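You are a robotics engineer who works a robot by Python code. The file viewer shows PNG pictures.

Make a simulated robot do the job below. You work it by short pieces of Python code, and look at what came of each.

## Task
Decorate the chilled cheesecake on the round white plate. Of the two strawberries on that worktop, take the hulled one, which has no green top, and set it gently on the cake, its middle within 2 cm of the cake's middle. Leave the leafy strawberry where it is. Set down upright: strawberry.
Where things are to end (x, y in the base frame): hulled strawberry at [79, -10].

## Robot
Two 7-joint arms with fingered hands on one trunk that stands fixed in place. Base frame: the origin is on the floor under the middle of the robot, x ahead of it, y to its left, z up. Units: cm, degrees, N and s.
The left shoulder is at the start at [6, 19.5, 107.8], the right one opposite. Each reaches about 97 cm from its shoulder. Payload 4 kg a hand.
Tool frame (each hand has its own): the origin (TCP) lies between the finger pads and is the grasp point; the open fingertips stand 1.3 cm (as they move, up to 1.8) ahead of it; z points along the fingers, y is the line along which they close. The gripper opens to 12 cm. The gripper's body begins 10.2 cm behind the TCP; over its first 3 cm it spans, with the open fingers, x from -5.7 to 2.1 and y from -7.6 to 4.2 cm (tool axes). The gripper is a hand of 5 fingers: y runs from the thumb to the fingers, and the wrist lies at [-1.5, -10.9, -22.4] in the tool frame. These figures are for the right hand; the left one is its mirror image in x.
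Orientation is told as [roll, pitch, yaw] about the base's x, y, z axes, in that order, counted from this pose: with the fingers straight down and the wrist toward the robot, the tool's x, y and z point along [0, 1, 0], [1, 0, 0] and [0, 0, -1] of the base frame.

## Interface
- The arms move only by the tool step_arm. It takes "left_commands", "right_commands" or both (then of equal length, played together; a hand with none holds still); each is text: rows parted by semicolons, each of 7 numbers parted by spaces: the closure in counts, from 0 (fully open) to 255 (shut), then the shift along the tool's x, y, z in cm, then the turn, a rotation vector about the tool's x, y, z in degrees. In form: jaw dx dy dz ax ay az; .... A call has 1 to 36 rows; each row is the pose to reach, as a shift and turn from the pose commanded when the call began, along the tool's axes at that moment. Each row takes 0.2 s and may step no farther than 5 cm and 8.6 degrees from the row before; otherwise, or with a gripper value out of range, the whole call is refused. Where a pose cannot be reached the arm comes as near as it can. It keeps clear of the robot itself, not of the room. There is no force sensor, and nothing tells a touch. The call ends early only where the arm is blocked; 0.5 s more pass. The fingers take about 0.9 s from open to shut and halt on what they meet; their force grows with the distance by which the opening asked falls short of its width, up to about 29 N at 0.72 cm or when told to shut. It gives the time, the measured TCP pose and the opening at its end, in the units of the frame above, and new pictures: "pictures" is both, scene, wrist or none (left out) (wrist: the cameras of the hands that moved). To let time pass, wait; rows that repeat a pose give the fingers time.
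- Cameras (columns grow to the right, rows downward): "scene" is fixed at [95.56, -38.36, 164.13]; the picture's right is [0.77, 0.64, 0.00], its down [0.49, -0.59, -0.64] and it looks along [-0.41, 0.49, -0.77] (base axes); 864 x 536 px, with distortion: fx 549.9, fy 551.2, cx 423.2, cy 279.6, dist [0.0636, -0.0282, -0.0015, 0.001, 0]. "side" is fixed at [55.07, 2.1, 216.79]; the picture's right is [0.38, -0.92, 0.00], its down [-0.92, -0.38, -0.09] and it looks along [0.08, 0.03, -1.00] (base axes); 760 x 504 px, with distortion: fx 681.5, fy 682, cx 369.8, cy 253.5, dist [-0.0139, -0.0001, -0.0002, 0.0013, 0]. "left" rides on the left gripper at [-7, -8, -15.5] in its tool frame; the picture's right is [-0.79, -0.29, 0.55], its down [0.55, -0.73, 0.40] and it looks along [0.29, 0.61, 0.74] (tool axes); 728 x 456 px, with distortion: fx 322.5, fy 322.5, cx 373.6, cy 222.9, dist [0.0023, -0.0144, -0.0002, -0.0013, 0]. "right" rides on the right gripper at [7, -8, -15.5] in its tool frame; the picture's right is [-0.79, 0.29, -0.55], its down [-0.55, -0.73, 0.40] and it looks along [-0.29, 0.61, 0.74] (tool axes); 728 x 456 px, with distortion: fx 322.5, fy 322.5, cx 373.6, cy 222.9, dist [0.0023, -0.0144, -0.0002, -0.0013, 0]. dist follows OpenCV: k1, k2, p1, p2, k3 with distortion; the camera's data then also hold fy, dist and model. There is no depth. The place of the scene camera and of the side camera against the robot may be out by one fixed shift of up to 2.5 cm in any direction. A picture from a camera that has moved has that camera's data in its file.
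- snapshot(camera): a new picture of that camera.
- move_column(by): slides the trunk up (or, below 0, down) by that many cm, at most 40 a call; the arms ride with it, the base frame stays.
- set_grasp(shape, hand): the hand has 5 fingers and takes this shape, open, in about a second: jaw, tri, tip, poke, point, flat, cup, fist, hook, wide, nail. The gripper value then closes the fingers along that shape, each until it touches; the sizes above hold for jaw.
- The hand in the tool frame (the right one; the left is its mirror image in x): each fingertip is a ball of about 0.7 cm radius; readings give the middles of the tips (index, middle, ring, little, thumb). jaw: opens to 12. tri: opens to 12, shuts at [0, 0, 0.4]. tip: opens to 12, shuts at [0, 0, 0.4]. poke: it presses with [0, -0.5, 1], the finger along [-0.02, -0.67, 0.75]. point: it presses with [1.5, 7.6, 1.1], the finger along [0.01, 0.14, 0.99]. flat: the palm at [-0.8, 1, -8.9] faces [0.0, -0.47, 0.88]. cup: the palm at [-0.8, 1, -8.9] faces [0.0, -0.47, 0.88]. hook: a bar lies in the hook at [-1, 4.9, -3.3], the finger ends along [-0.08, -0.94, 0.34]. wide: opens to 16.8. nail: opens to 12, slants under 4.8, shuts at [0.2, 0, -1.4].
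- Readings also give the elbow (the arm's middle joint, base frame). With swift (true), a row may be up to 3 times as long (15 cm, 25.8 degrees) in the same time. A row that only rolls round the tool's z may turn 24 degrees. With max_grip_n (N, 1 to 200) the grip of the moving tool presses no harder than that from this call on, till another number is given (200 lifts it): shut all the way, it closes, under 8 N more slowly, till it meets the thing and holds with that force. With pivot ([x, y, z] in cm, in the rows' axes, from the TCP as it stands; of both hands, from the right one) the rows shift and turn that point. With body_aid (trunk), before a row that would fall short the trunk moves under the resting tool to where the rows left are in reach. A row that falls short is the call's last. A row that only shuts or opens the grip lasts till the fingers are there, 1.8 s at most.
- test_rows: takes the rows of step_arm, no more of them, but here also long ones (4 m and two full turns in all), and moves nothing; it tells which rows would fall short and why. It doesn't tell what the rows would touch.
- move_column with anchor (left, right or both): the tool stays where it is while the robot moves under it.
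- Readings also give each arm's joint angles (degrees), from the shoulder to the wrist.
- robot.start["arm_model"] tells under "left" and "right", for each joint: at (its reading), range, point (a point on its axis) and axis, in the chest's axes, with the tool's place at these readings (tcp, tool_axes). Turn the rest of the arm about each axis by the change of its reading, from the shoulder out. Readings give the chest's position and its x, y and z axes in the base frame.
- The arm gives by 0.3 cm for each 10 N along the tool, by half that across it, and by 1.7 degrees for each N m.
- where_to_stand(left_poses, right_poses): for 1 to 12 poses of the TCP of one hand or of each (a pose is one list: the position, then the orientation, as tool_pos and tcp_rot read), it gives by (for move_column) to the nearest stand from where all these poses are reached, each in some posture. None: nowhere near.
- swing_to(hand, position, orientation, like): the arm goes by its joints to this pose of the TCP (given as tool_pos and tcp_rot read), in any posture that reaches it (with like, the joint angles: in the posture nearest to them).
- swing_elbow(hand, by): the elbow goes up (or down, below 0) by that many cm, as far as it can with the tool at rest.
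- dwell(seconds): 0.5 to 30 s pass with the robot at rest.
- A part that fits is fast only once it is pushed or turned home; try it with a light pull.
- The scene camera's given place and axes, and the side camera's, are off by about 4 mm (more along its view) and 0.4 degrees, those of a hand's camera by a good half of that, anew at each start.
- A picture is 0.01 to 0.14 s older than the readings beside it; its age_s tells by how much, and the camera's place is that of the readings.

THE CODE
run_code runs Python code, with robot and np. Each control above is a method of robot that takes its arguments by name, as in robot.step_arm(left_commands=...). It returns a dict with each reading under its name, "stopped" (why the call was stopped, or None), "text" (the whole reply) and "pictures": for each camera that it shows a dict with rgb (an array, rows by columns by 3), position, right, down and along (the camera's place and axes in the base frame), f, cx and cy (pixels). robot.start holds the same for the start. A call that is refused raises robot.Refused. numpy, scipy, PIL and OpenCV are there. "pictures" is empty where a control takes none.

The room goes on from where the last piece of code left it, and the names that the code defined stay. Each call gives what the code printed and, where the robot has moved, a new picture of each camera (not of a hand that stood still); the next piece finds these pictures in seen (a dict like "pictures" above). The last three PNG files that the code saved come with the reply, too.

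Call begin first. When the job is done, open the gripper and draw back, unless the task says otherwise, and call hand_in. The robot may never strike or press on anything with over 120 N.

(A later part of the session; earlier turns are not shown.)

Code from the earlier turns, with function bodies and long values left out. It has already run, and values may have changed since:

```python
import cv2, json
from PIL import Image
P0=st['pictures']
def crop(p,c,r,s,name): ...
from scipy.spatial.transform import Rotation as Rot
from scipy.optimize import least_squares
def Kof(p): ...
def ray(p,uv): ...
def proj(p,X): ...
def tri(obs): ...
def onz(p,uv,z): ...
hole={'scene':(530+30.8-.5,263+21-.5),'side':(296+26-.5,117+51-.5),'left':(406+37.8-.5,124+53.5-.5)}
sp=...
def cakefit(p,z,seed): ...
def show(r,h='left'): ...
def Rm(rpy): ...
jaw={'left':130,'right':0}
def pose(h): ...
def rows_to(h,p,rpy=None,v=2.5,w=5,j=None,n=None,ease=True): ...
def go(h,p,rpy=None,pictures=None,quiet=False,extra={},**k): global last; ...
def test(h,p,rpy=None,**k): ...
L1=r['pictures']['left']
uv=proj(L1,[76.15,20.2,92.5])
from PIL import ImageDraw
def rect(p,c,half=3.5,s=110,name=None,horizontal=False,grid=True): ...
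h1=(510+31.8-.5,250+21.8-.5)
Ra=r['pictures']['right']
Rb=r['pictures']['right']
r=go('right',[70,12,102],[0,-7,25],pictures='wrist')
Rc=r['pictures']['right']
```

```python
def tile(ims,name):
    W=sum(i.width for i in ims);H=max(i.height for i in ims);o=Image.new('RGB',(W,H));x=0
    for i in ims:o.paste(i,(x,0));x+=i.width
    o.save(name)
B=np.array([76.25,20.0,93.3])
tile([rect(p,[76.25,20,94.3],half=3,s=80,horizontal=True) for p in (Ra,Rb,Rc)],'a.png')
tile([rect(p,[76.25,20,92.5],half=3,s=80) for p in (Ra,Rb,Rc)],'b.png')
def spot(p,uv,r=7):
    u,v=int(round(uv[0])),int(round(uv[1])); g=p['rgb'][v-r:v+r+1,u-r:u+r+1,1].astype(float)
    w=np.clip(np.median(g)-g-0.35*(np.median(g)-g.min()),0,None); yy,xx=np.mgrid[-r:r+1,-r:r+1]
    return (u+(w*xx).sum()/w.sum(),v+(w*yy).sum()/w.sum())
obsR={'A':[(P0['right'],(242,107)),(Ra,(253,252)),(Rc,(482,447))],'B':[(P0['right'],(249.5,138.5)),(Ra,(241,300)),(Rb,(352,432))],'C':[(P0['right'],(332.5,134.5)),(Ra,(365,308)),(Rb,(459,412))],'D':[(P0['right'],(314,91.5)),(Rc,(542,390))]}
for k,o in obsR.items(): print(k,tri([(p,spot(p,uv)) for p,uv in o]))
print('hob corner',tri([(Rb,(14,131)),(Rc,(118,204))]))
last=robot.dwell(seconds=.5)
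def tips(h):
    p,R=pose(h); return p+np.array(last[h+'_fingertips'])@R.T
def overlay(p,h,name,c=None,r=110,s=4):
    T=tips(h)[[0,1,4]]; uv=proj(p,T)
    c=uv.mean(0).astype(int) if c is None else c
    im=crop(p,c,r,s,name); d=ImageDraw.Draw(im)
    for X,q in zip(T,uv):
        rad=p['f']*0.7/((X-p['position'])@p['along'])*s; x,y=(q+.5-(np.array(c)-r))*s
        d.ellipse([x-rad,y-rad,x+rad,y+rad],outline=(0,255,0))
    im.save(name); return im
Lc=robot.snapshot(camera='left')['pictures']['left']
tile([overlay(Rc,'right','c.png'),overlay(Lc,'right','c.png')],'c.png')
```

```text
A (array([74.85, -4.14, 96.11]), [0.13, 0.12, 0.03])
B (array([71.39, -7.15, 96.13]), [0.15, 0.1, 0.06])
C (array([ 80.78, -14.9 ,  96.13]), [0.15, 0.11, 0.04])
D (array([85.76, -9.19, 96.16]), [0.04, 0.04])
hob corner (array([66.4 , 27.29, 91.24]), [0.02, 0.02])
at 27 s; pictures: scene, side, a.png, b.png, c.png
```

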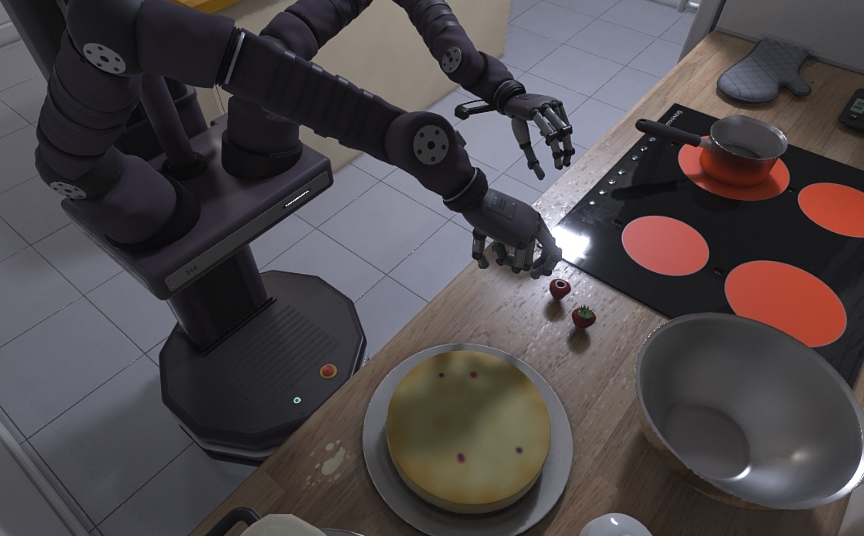

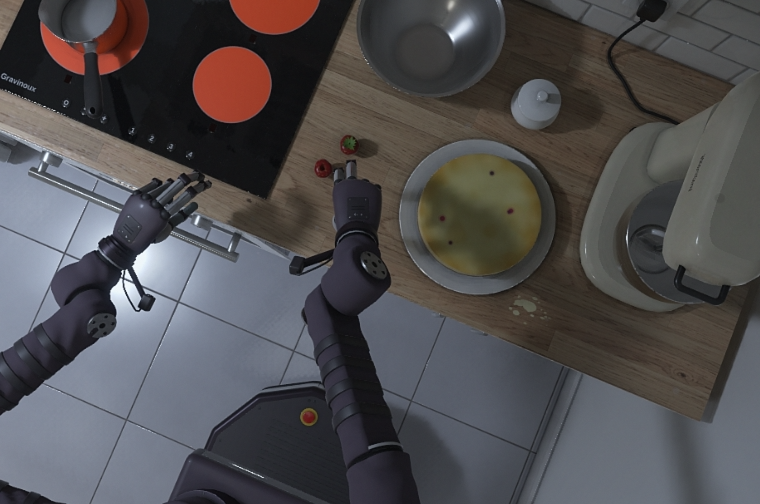

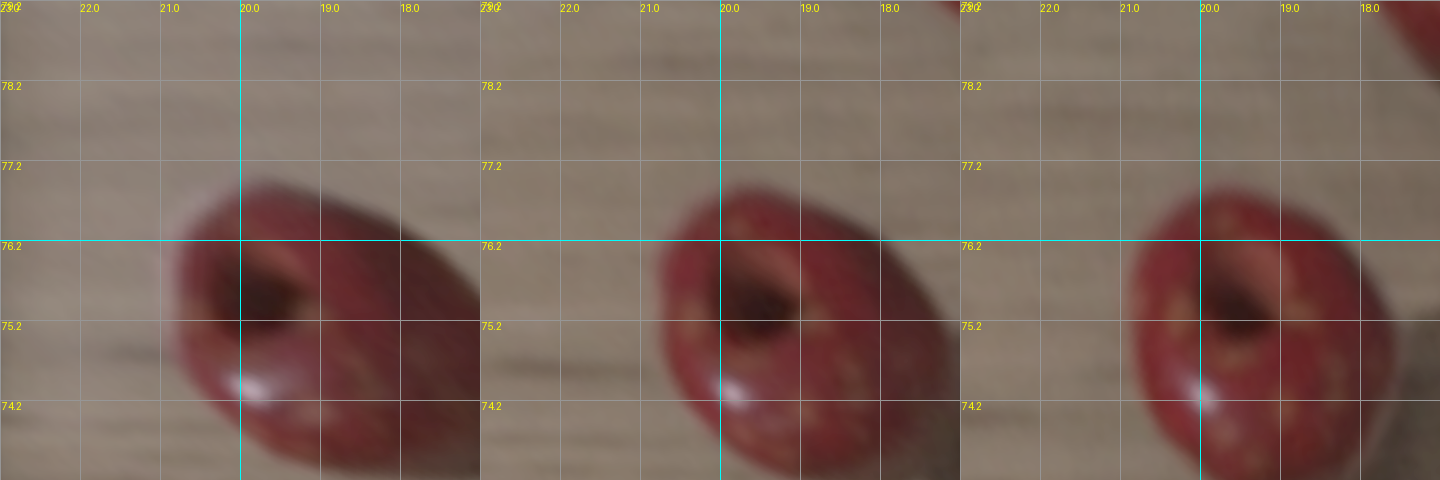

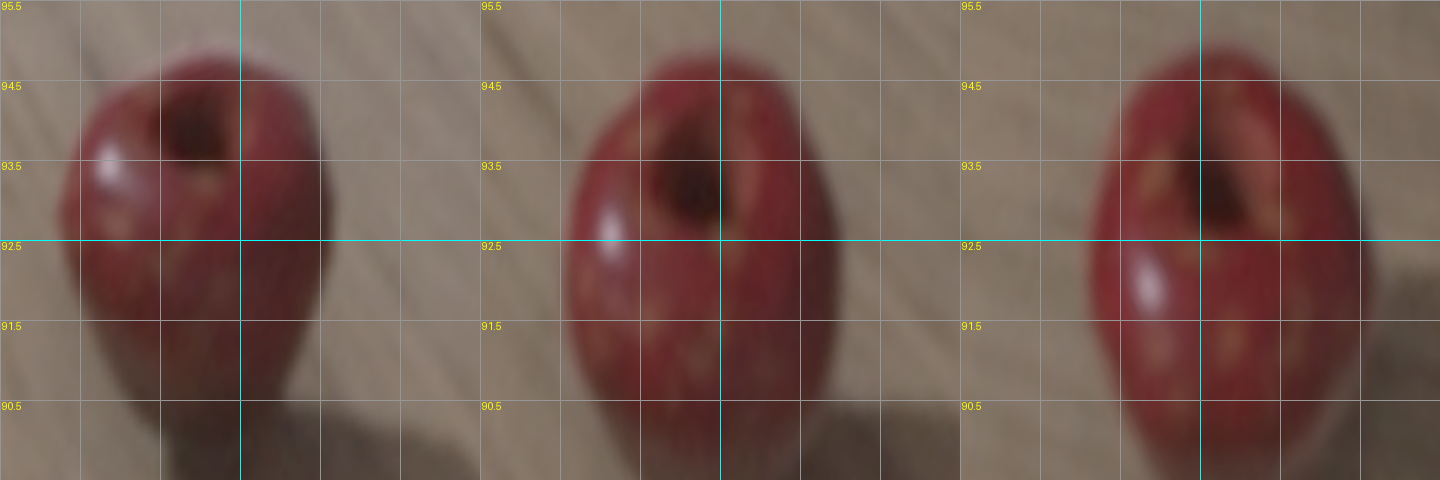

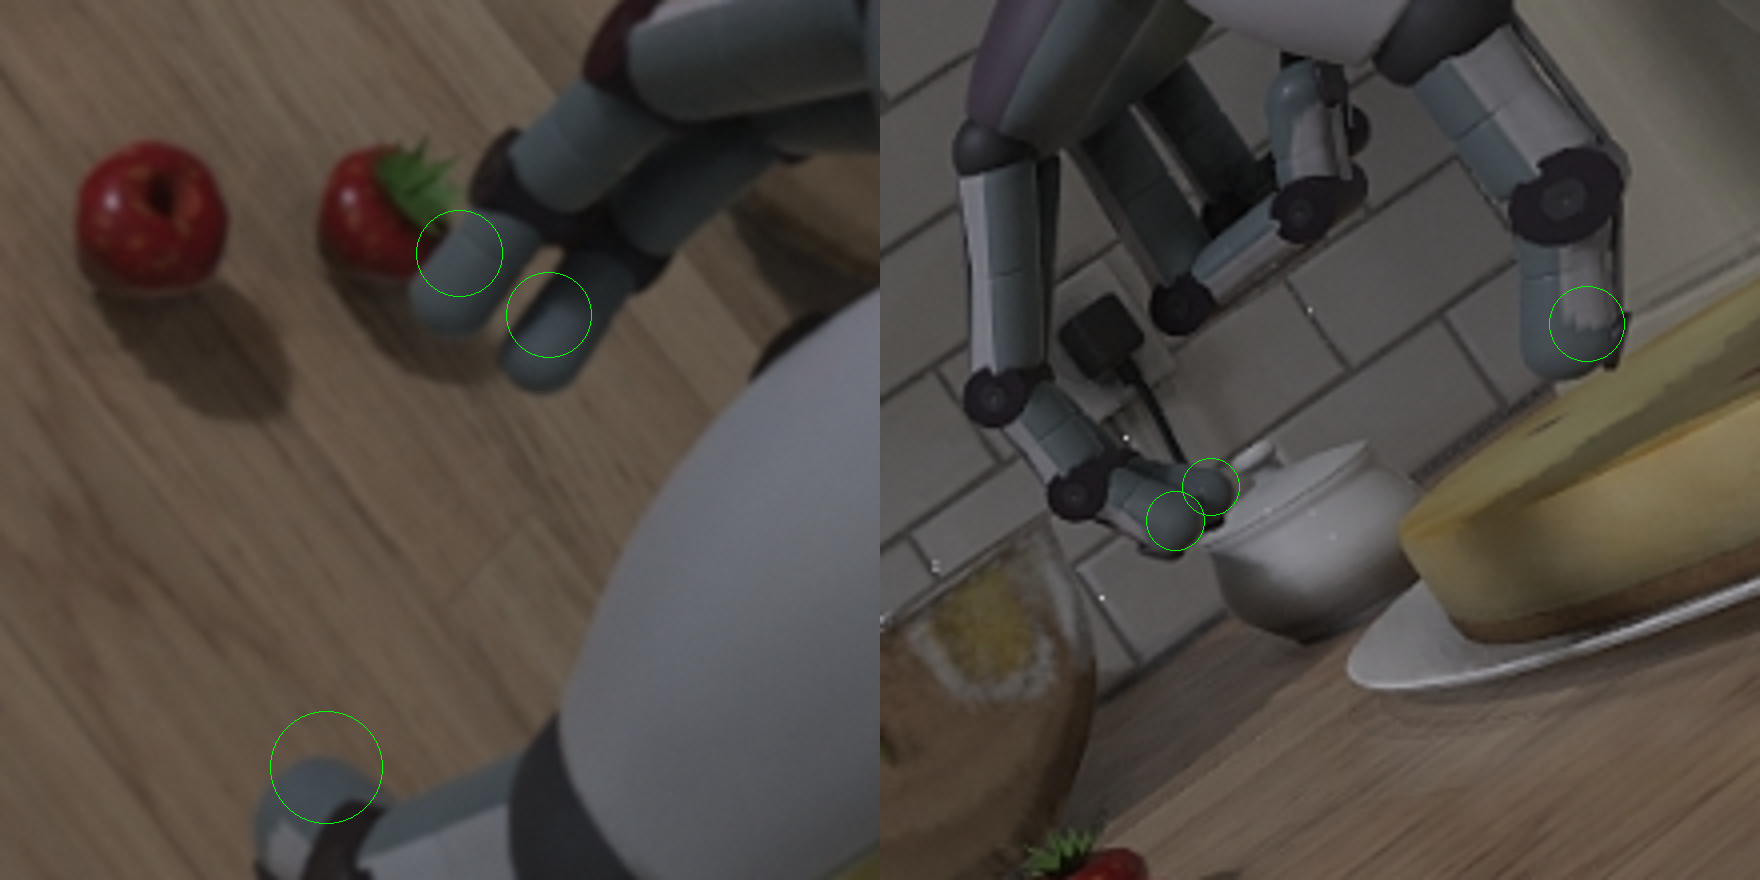

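```python
Tr=tips('right'); Tl=tips('left')
print(last['right_fingertips'],last['left_fingertips'])
print(proj(Rc,Tr[[0,1,4]]),proj(Lc,Tr[[0,1,4]]),proj(Lc,Tl[[0,1,4]]))
Sc=seen['scene'];Sd=seen['side']
def gcrop(p,c,r,s,marks=[]):
    c=np.array(c).astype(int)
    im=Image.fromarray((255*(p['rgb']/255.)**0.65).astype(np.uint8)).crop((c[0]-r,c[1]-r,c[0]+r,c[1]+r)).resize((2*r*s,2*r*s),Image.BICUBIC)
    d=ImageDraw.Draw(im)
    for k in range(-r,r):
        if (c[0]+k)%10==0: x=(k+r+.5)*s; d.line([(x,0),(x,8)],fill=(255,255,0)); d.text((x+2,8),str(c[0]+k),fill=(255,255,0))
        if (c[1]+k)%10==0: y=(k+r+.5)*s; d.line([(0,y),(8,y)],fill=(255,255,0)); d.text((9,y-4),str(c[1]+k),fill=(255,255,0))
    for X,rad in marks:
        q=proj(p,X); R_=p['f']*rad/((np.array(X)-p['position'])@p['along'])*s; x,y=(q+.5-(c-r))*s
        d.ellipse([x-R_,y-R_,x+R_,y+R_],outline=(0,255,0))
    return im
mk=[(X,.7) for X in np.r_[Tr[[0,1,4]],Tl[[0,1,4]]]]
tile([gcrop(Rc,(377,250),30,8,mk),gcrop(Rc,(332,378),30,8,mk),gcrop(Rc,(290,226),30,8)],'a.png')
tile([gcrop(Lc,(370,250),30,8,mk),gcrop(Lc,(412,368),30,8,mk),gcrop(Lc,(565,128),30,8,mk)],'b.png')
tile([gcrop(Lc,(665,85),30,8,mk),gcrop(Lc,(552,238),30,8,mk),gcrop(Rb,(186,163),30,8,mk)],'c.png')
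```

```text
[[0.91, 4.04, 0.49], [-0.9, 3.9, 0.34], [-2.36, -1.02, -6.53], [-3.74, -1.02, -7.33], [0.06, -3.97, 0.31]] [[-0.94, 3.63, 0.49], [0.92, 3.57, 0.47], [2.37, -1.01, -6.65], [3.66, -1.07, -7.27], [0.02, -3.73, 0.4]]
[[366.4093165  233.81203874]
 [388.67269229 249.35116377]
 [333.07296741 362.39065527]] [[565.33064248 133.71676926]
 [574.25642698 125.26143433]
 [668.21910741  84.51880316]] [[383.3629528  242.54661491]
 [360.73887175 258.39565378]
 [412.58055677 365.55717449]]
at 27 s; pictures: a.png, b.png, c.png
```

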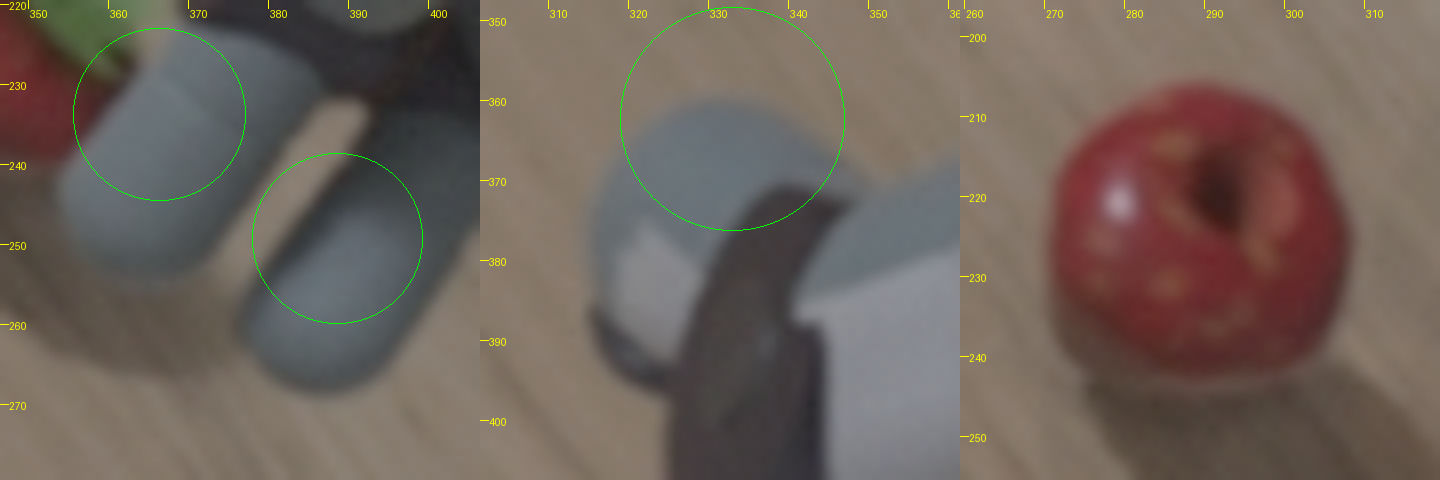

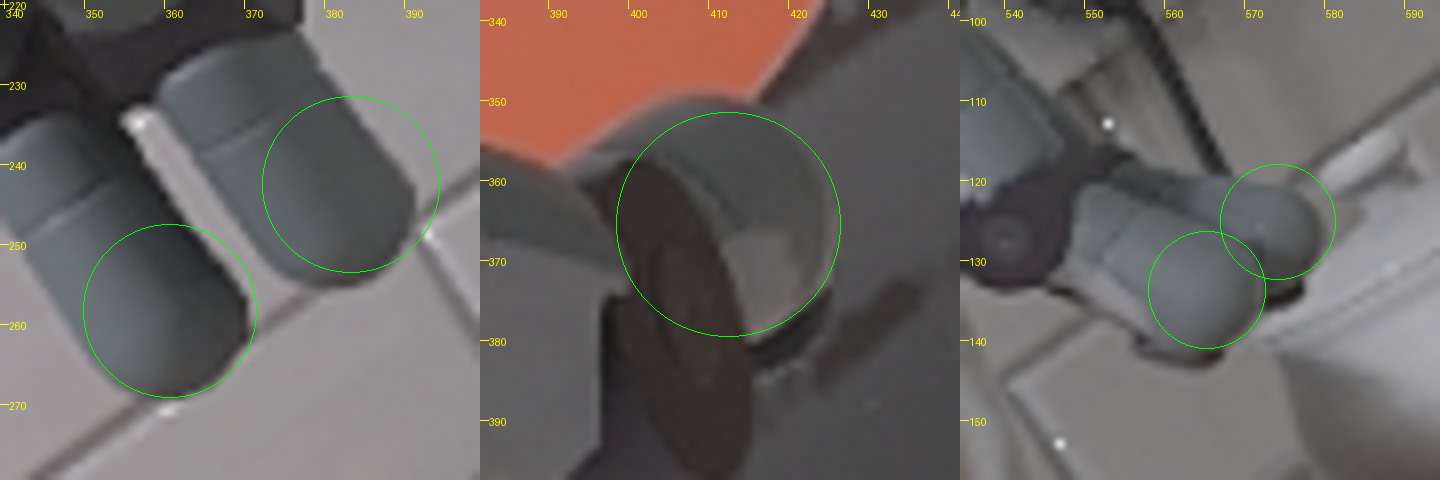

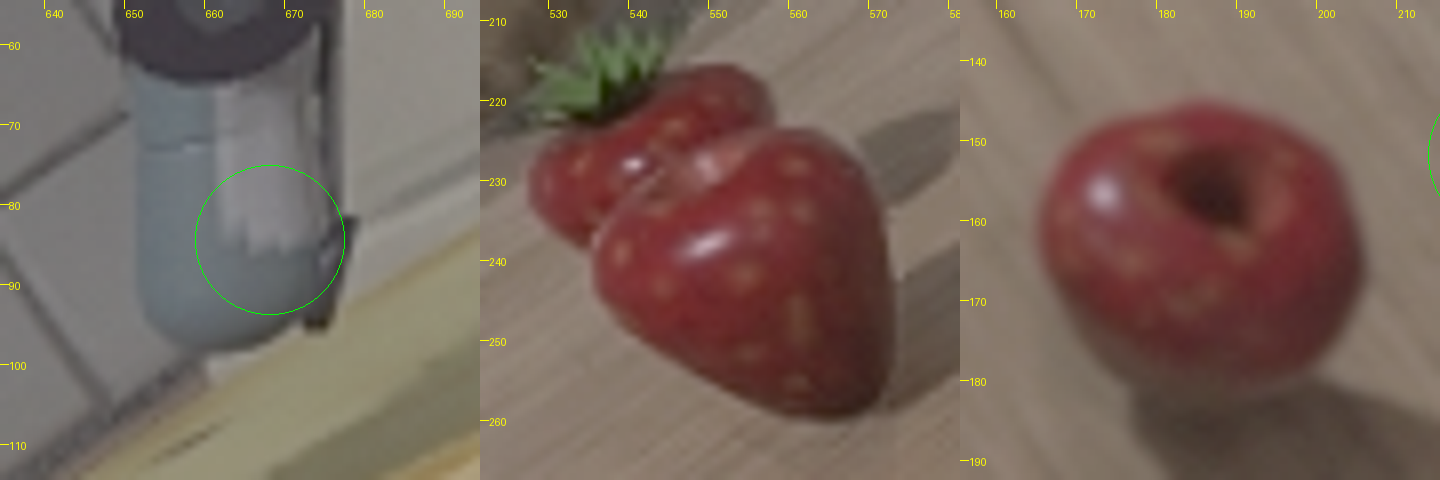

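```python
def corr(p,q):
    A=np.stack([p['right'],p['down'],p['along']],1)
    A2=A@Rot.from_rotvec(q[3:],degrees=True).as_matrix()
    o=dict(p);o['position']=p['position']+A@q[:3];o['right'],o['down'],o['along']=A2.T;return o
cams=['right','left','scene','side']
obs=[] # (cam,pic,pointname or xyz,uv,sigma)
for k,o in obsR.items():
    for p,uv in o: obs.append(('right',p,k,spot(p,uv),.5))
for k,s in sp.items():
    for c in ('scene','side','left'):
        if c in s: obs.append((c,P0[c],k,spot(P0[c],s[c],5 if c!='left' else 6),.5))
for c,uv in hole.items(): obs.append((c,P0[c],'hole',uv,.7))
obs+=[('left',L1,'hole',h1,.8),('left',Lc,'hole',(547,228.5),.8),('right',Rc,'hole',(293.3,220.3),.8),('right',Rb,'hole',(188.3,156),.8),('right',Ra,'hole',proj(Ra,[75.6,19.7,94.3]),1)]
obs+=[('scene',P0['scene'],'hob',(538,245),1.5),('side',P0['side'],'hob',(268,198),1.5),('left',P0['left'],'hob',(435,257),1.5),('right',Rb,'hob',(14,131),2),('right',Rc,'hob',(118,204),2),('left',L1,'hob',(498,425),2),('left',Lc,'hob',(561,325),2)]
for X,uv in zip(Tr[[0,1,4]],[(364.3,244.5),(387,258.3),(330.5,375)]): obs.append(('right',Rc,X,uv,1.3))
for X,uv in zip(Tl[[0,1,4]],[(380.3,244.3),(359.8,258.7),(409.5,364.5)]): obs.append(('left',Lc,X,uv,1.3))
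for X,uv in zip(Tr[[0,1,4]],[(564.5,134),(572.5,126.5),(663,87.5)]): obs.append(('left',Lc,X,uv,1.5))
init={'A':[75.5,-3.8,95.6],'B':[72,-7,95.6],'C':[81.5,-14.3,95.6],'D':[86.7,-8.7,95.6],'hole':[76.2,20,94.3],'hob':[67.3,28,90.9]}
def BA():
    names=list(init)
    sig={'right':[.35,.35,.35,.3,.3,.3],'left':[.3,.3,.3,.3,.3,.3],'scene':[1.2,1.2,1.2,.4,.4,.4],'side':[1.2,1.2,1.2,.4,.4,.4]}
    def res(x):
        Q={c:x[6*i:6*i+6] for i,c in enumerate(cams)};X=dict(zip(names,x[24:].reshape(-1,3)))
        r=[(proj(corr(p,Q[c]),X[k] if isinstance(k,str) else k)-np.array(uv))/s for c,p,k,uv,s in obs]
        return np.concatenate(r+[Q[c]/sig[c] for c in cams])
    s=least_squares(res,np.r_[np.zeros(24),np.ravel([init[n] for n in names])],loss='soft_l1')
    Q={c:s.x[6*i:6*i+6] for i,c in enumerate(cams)};X=dict(zip(names,s.x[24:].reshape(-1,3)))
    sd=np.sqrt(np.diag(np.linalg.inv(s.jac.T@s.jac)))
    for c in cams:print(c,Q[c].round(2))
    for i,n in enumerate(names[:12]):print(n,X[n].round(2),sd[24+3*i:27+3*i].round(2))
    print('rms',np.std(s.fun),'max',np.abs(s.fun).max())
    return Q,X
Q,XX=BA()
tile([rect(corr(p,Q[c]),[*XX['hole'][:2],92.5],half=3,s=80) for c,p in (('left',L1),('left',Lc),('scene',P0['scene']))],'a.png')
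tile([rect(corr(p,Q[c]),[*XX['hole'][:2],93.4],half=3,s=80,horizontal=True) for c,p in (('right',Rc),('side',P0['side']),('left',P0['left']))],'b.png')
```

```text
right [ 0.03 -0.43  0.19  0.35  0.15 -0.1 ]
left [ 0.05 -0.03 -0.09  0.07  0.16 -0.19]
scene [-0.25 -0.27 -0.86 -0.11 -0.13 -0.06]
side [ 0.3   0.45 -0.54 -0.13  0.05 -0.21]
A [75.42 -3.82 96.24] [0.11 0.07 0.13]
B [71.95 -6.83 96.23] [0.11 0.06 0.14]
C [ 81.38 -14.56  96.29] [0.13 0.07 0.15]
D [86.49 -8.92 96.29] [0.13 0.08 0.15]
hole [75.81 19.85 94.69] [0.1  0.08 0.12]
hob [66.84 27.72 91.13] [0.12 0.12 0.17]
rms 0.7834024037937926 max 3.9247225528174567
at 27 s; pictures: a.png, b.png
```

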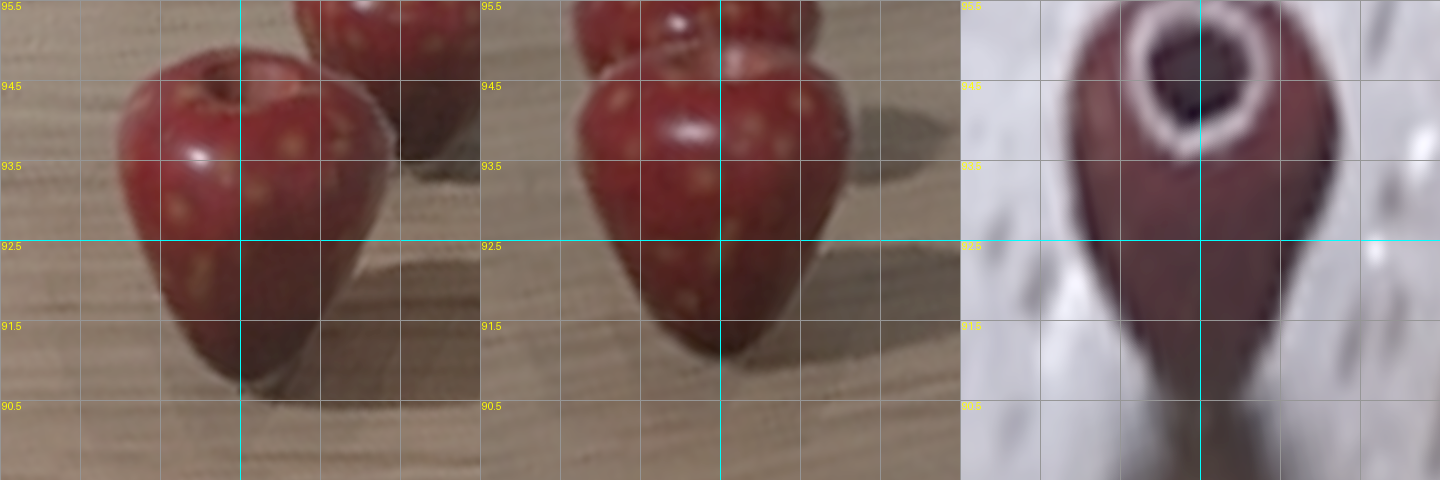

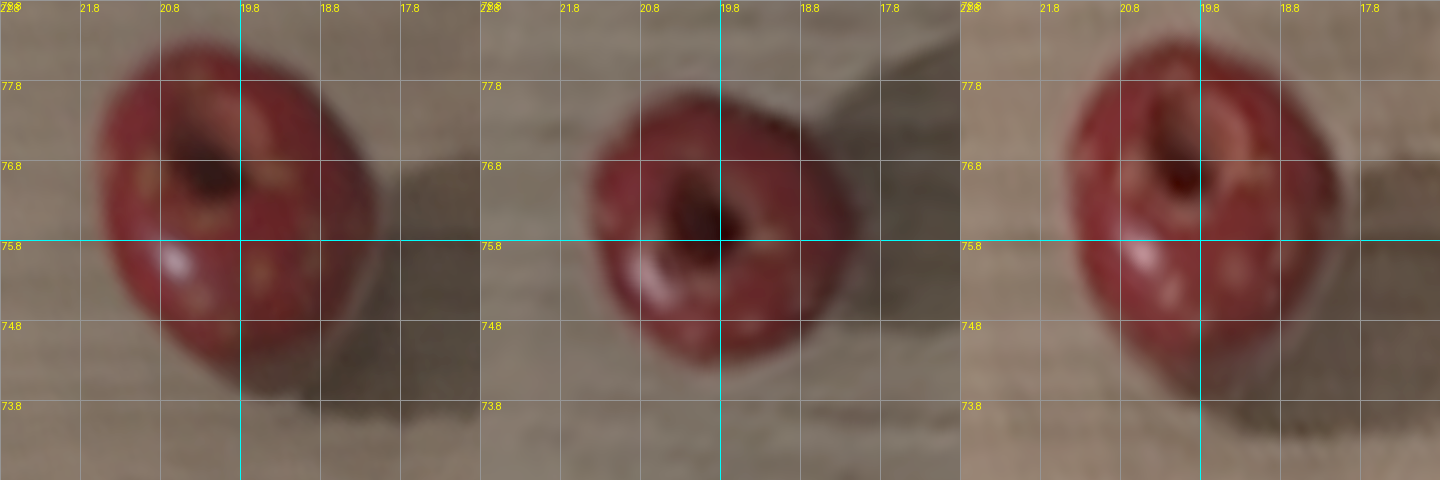

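```python
ori=[0,-7,25]
Bc=np.array([75.85,19.8,93.6])
G=Bc-Rm(ori)@np.array([0,.1,.4]);print(G)
test('right',G+[0,0,4.5],ori)
r=go('right',G+[0,0,4.5],ori,v=1.5)
def snap(*cs): 
    return [corr(robot.snapshot(camera=c)['pictures'][c],Q[c]) for c in cs]
def look(c,half=5,s=55,name='a.png',cs=('right','left','scene')):
    ps=snap(*cs)
    T=tips('right')[[0,1,4]]
    ims=[]
    for p in ps:
        dep=(np.array(c)-p['position'])@p['along']; rr=int(half*p['f']/dep)
        ims.append(gcrop(p,proj(p,c),rr,max(1,round(280/rr)),[(X,.7) for X in T]))
    tile(ims,name); return ps
ps=look(Bc+[0,0,2],half=6)
```

```text
[75.71586432 19.7374515  93.98483153]
every row is in reach
right fingertips at the last pose, as now bent (base frame): [[78.8, 22.3, 98.6], [79.6, 20.6, 98.7], [75.0, 16.8, 104.9], [75.4, 15.6, 105.7], [72.1, 18.1, 97.7]]
right None [75.71, 19.76, 98.55] [0.0, -7.0, 24.9] 6.45 [-31.2, 61.8, 5.6, 63.1, -52.6, 29.7, 41.3] elbow [33.65, -7.88, 126.21] chest [0.16, 0.19, 107.75]
at 30 s; pictures: scene, right, side, a.png
```

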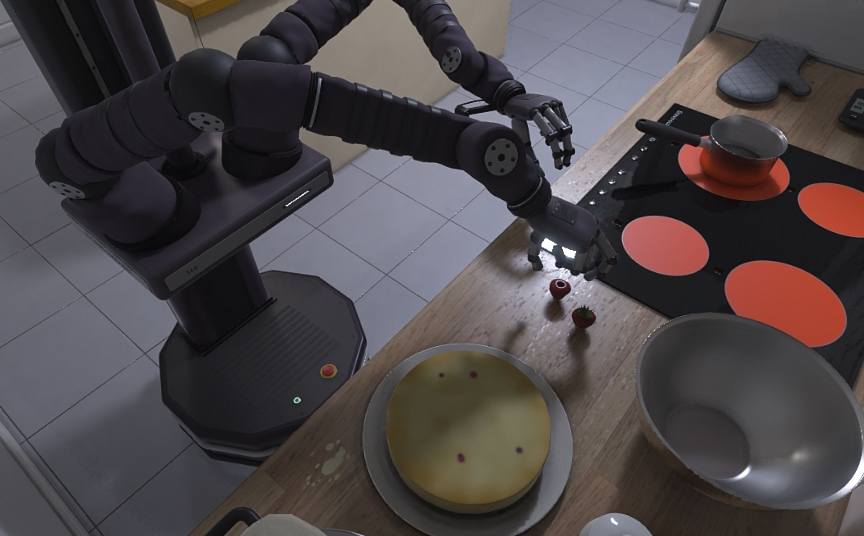

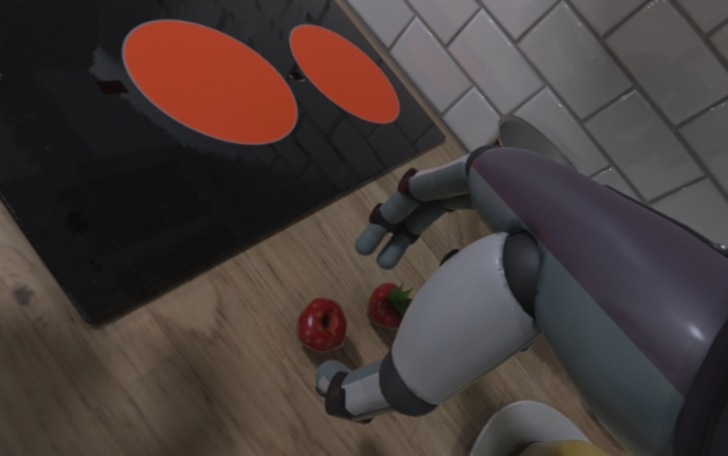

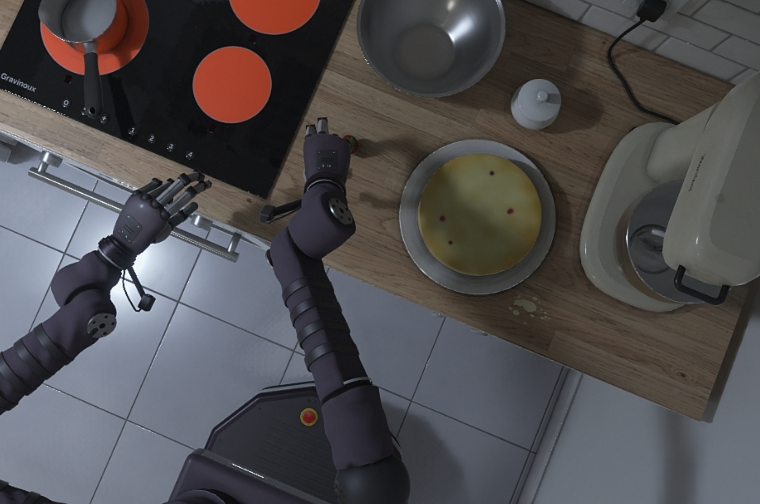

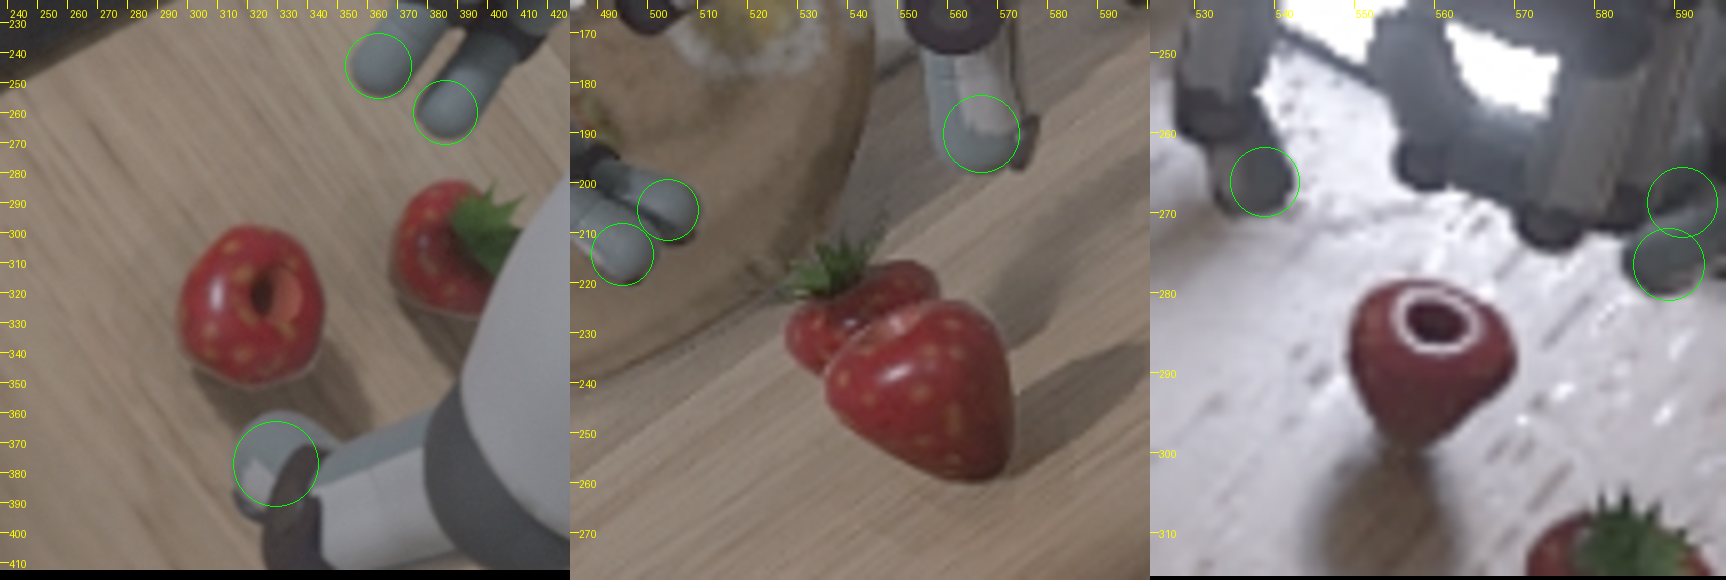

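```python
print(proj(ps[0],XX['hole']))
Rh=ps[0]
r=go('right',G,ori,v=.7)
ps=look(Bc,half=5.5)
tile([rect(ps[0],Bc,half=5,s=55,horizontal=True),rect(ps[1],Bc,half=5,s=55),rect(ps[2],Bc,half=5,s=55)],'b.png')
print(tips('right')[[0,1,4]])
```

```text
[325.91049    322.58442325]
right None [75.51, 19.73, 93.96] [-0.2, -7.0, 25.3] 6.45 [-32.1, 64.3, 1.0, 65.8, -53.9, 23.5, 45.2] elbow [34.18, -6.41, 125.22] chest [0.17, 0.19, 107.75]
[[78.80144387 22.29050563 93.96285468]
 [79.431882   20.58707414 94.10094497]
 [71.95654547 18.11545805 93.1682834 ]]
at 32 s; pictures: scene, right, side, a.png, b.png
```

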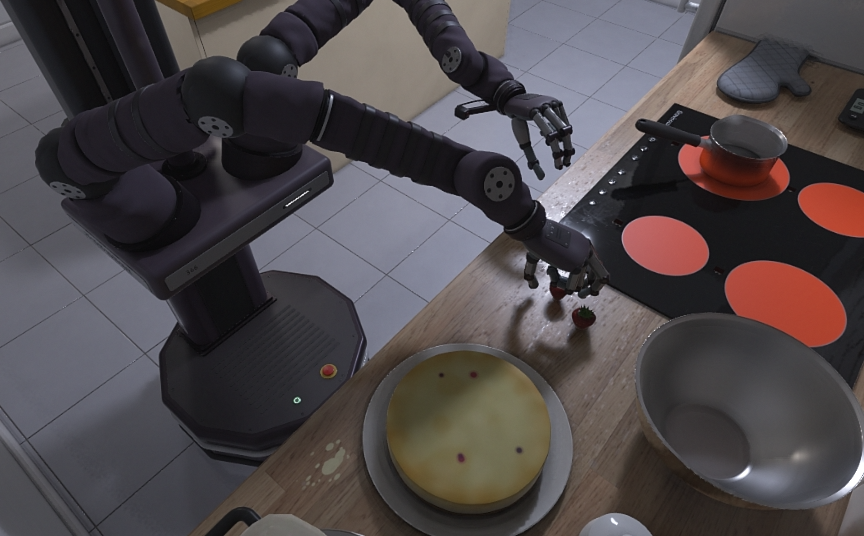

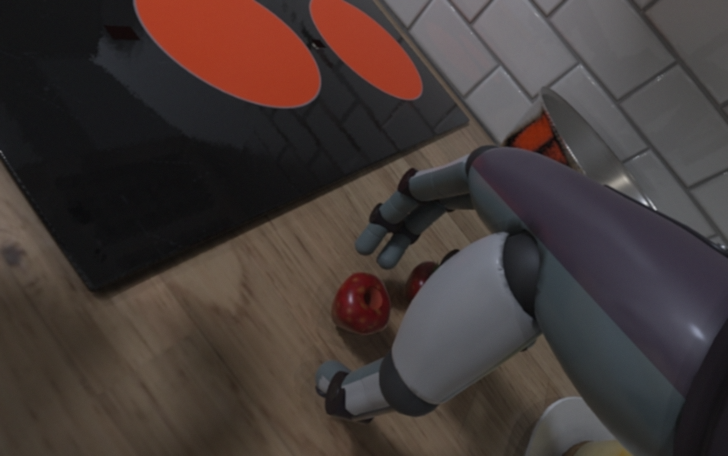

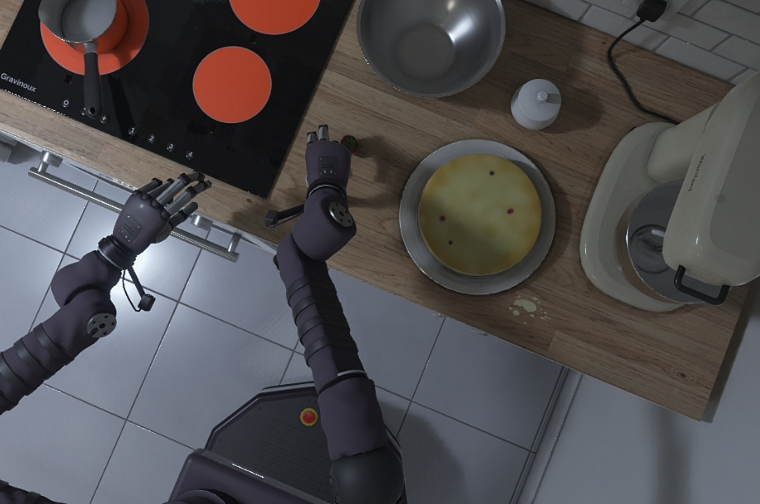

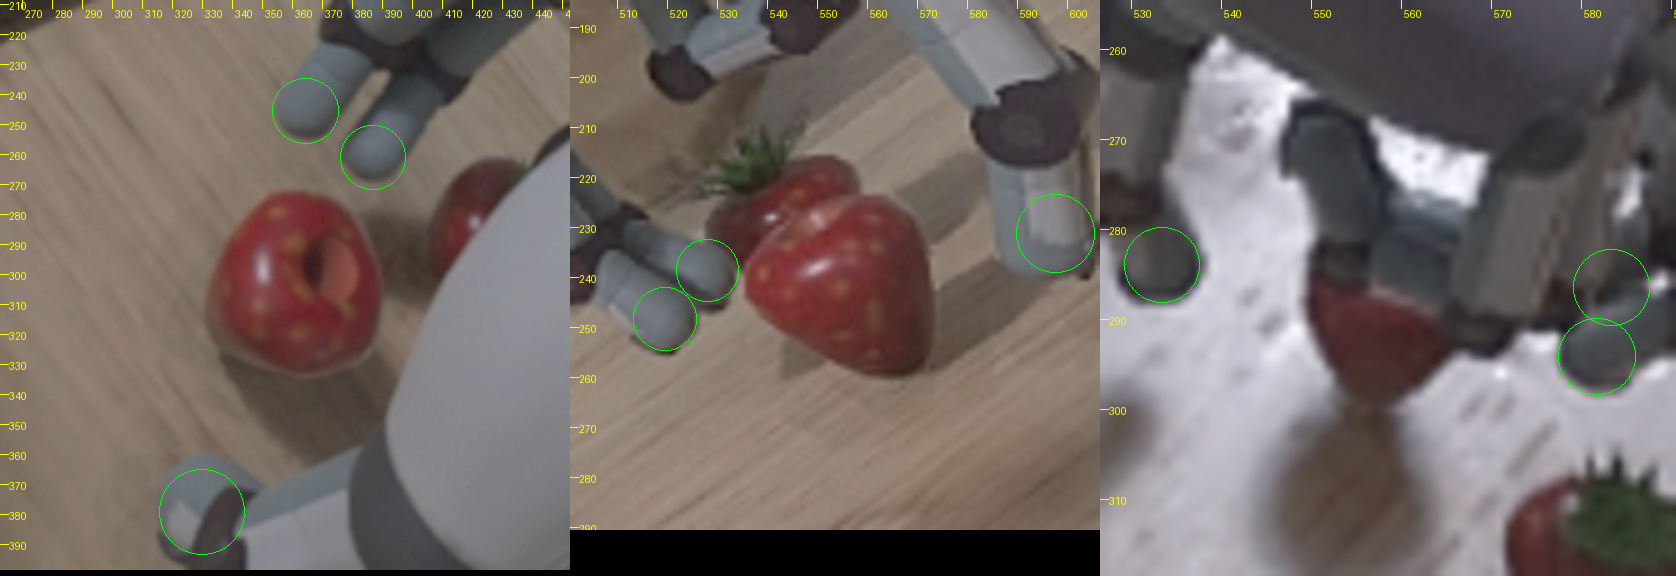

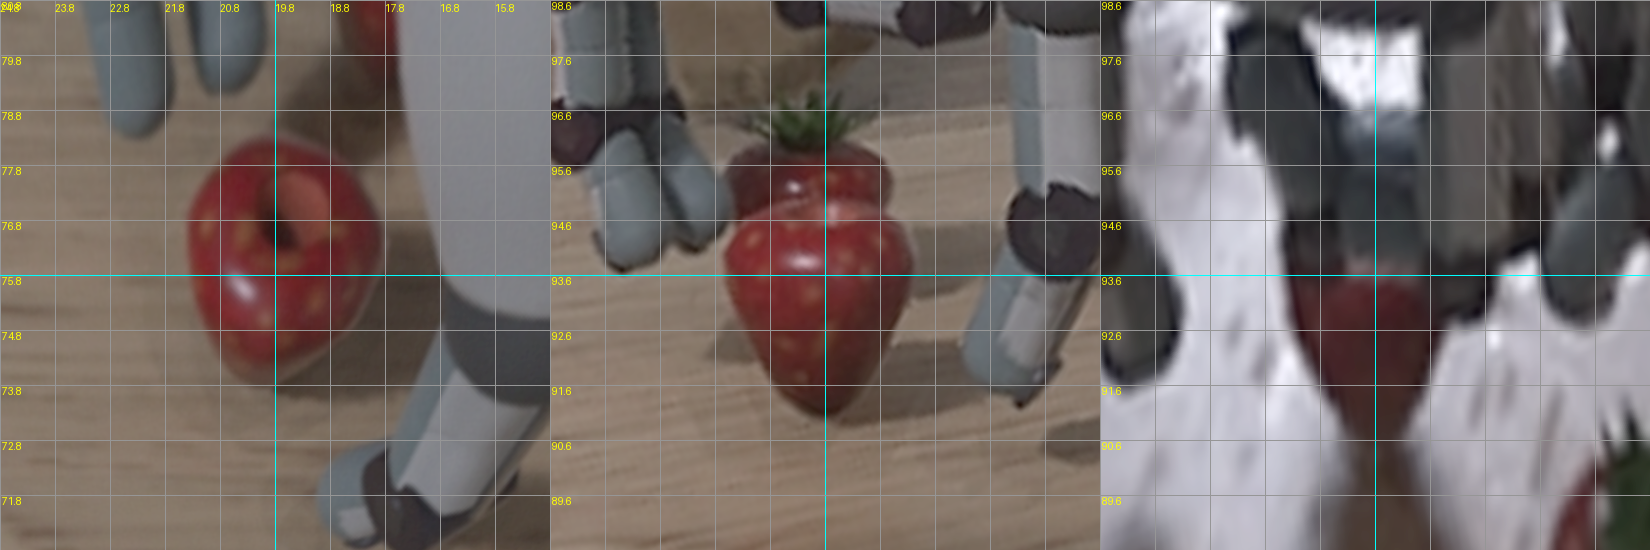

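```python
Rg0=ps[0];Lg0=ps[1]
r=go('right',G+[0.02,0.03,0],ori,n=3)
jaw['right']=158
last=robot.step_arm(right_commands='135 0 0 0 0 0 0;148 0 0 0 0 0 0;158 0 0 0 0 0 0;158 0 0 0 0 0 0',max_grip_n=3)
show(last,'right')
ps=look(Bc,half=4)
print(tips('right')[[0,1,4]], np.linalg.norm(tips('right')[[0,1,4],:2]-Bc[:2],axis=1))
```

```text
right None [75.85, 19.88, 94.0] [0.2, -6.8, 24.7] 6.45 [-31.6, 64.9, 1.9, 64.5, -53.4, 24.5, 44.5] elbow [34.47, -6.64, 124.76] chest [0.17, 0.19, 107.75]
t 35.2 stopped None
  tool_pos [75.86, 19.87, 94.02]
  tcp_rot [0.4, -6.8, 24.7]
  opening 4.51
  fingertips [[0.85, 3.02, 0.46], [-0.85, 3.02, 0.55], [-2.44, -1.02, -6.69], [-3.74, -1.02, -7.33], [-0.04, -3.12, 0.34]]
  joint angles [-31.6, 64.9, 2.0, 64.5, -53.4, 24.6, 44.6]
  elbow [34.47, -6.64, 124.76]
[[78.27671702 21.92067734 93.92671931]
 [78.997769   20.38186194 93.82556994]
 [73.09771977 18.55807856 93.31270229]] [3.22276712 3.20109559 3.01950581]
at 35 s; pictures: scene, right, side, a.png
```

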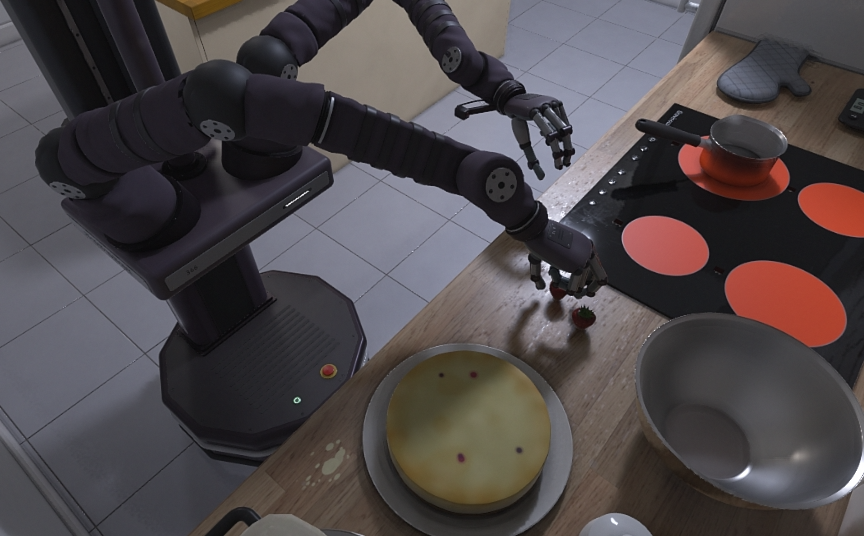

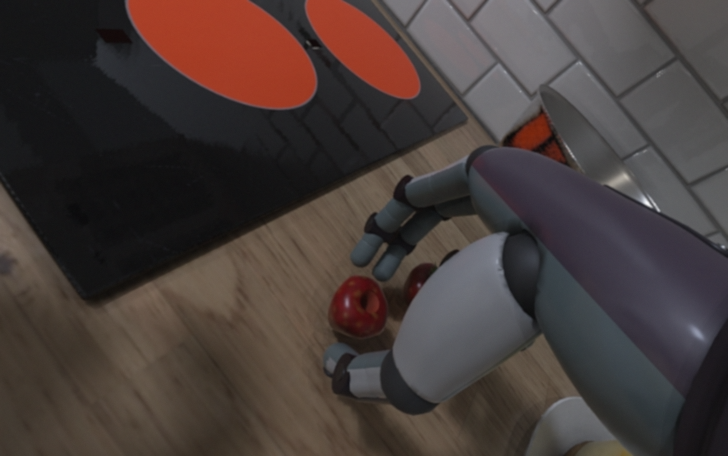

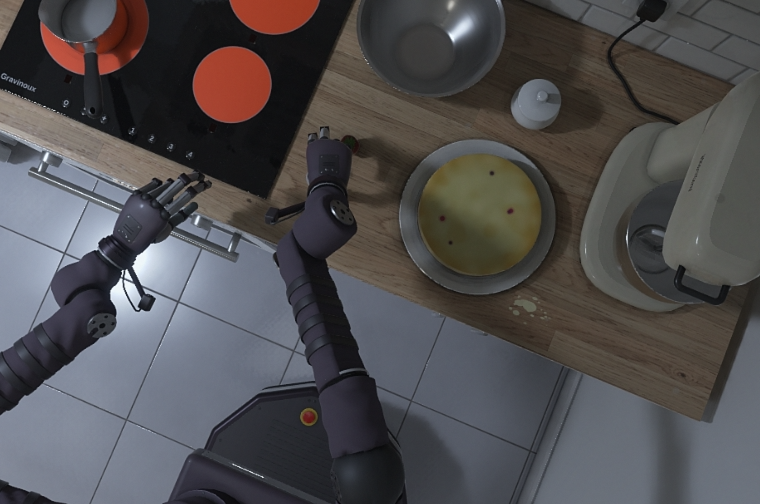

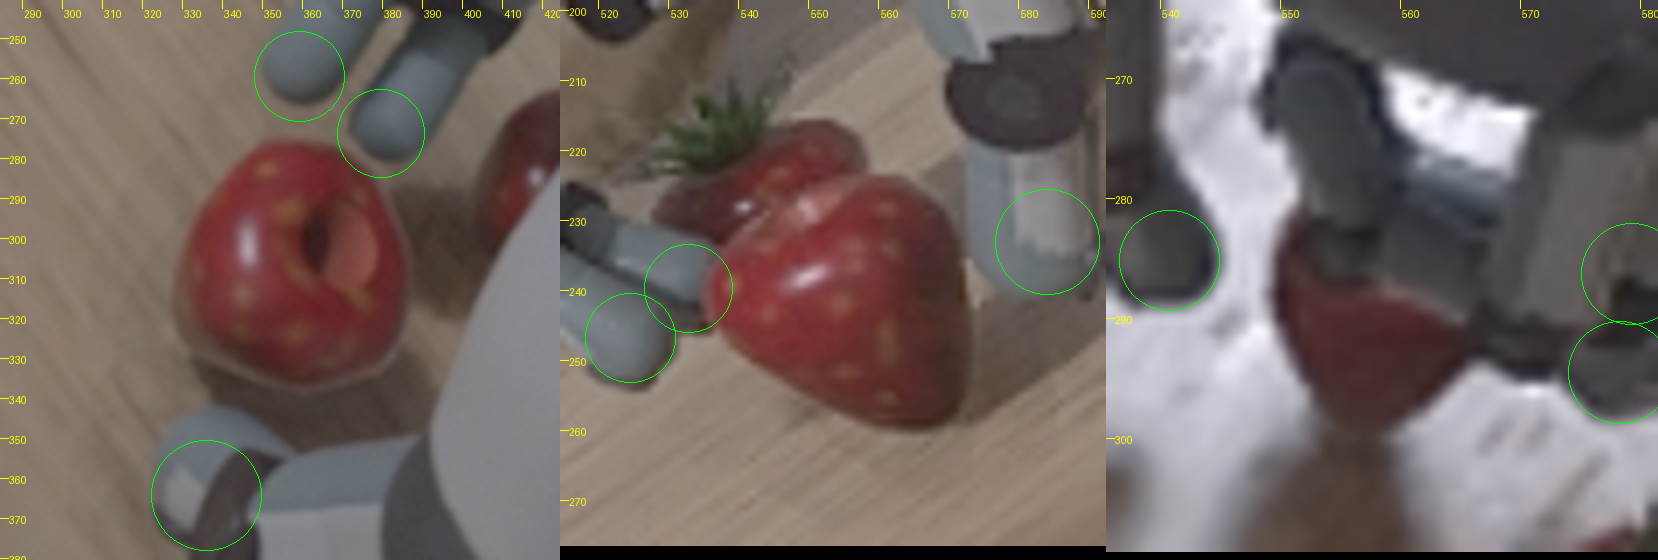

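```python
p,R=pose('right')
Rg1,Lg1=ps[0],ps[1]
H=onz(Rg1,(369,302),XX['hole'][2]);print(H,R.T@(H-[0,0,1.0]-p))
print(tri([(Rg1,(369,302)),(Lg1,(547,228.5))]), tri([(Rg0,(372,298)),(Lg0,(547,228.5))]),tri([(Rh,(326,321)),(Lg0,(547,228.5))]))
# actual fingertip centres by triangulation
for a,b in (((360,256),(524,247.5)),((381,270.5),(533,240)),((339,358),(580.5,232.5))):
    X,e=tri([(Rg1,a),(Lg1,b)]);print(X,e,(R.T@(X-p)).round(2), (R.T@(X-(H-[0,0,1]))).round(2))
```

```text
[76.16472805 19.79252912 94.69006973] [-0.20020314  0.20369059  0.35516722]
(array([76.06, 19.8 , 94.8 ]), [0.02, 0.02]) (array([75.95, 19.78, 94.8 ]), [0.07, 0.07]) (array([75.77, 19.94, 94.89]), [0.0, 0.0])
[78.5  22.   93.87] [0.08, 0.08] [0.83 3.25 0.54] [1.03 3.04 0.19]
[79.25 20.39 93.76] [0.11, 0.11] [-0.95  3.24  0.64] [-0.75  3.04  0.29]
[73.35 18.68 93.46] [0.01, 0.01] [-0.03 -2.82  0.23] [ 0.17 -3.03 -0.13]
at 35 s; pictures: none, as the robot has not moved
```

```python
last=robot.step_arm(right_commands='158 -0.08 -0.07 0 0 0 0;158 -0.15 -0.13 0 0 0 0;158 -0.15 -0.13 0 0 0 0',max_grip_n=2)
show(last,'right')
pre=snap('right','left')
last=robot.step_arm(right_commands=';'.join(f'{j} 0 0 0 0 0 0' for j in (166,174,182,190,200,255,255,255)),max_grip_n=2)
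jaw['right']=255
show(last,'right')
ps=look(Bc,half=4)
Rg2,Lg2=ps[:2]; Pg=pose('right')
tile([rect(Lg1,Bc-[0,0,.6],half=3.5,s=80),rect(Lg2,Bc-[0,0,.6],half=3.5,s=80)],'b.png')
```

```text
t 36.2 stopped None
  tool_pos [75.74, 19.65, 94.05]
  tcp_rot [0.4, -6.8, 24.7]
  opening 4.5
  fingertips [[0.85, 3.02, 0.46], [-0.85, 3.02, 0.55], [-2.44, -1.02, -6.69], [-3.74, -1.02, -7.33], [-0.04, -3.12, 0.34]]
  joint angles [-31.0, 64.4, 2.8, 65.3, -55.3, 24.6, 45.8]
  elbow [34.37, -7.44, 124.9]
t 38.6 stopped None
  tool_pos [75.74, 19.64, 94.02]
  tcp_rot [0.4, -6.8, 24.7]
  opening 3.09
  fingertips [[0.96, 2.22, 0.51], [-0.85, 2.18, 0.45], [-2.39, -0.87, -6.97], [-3.69, -1.0, -7.72], [0.06, -2.3, 0.33]]
  joint angles [-31.0, 64.5, 2.8, 65.3, -55.3, 24.6, 45.7]
  elbow [34.54, -7.12, 124.96]
at 39 s; pictures: scene, right, side, a.png, b.png
```

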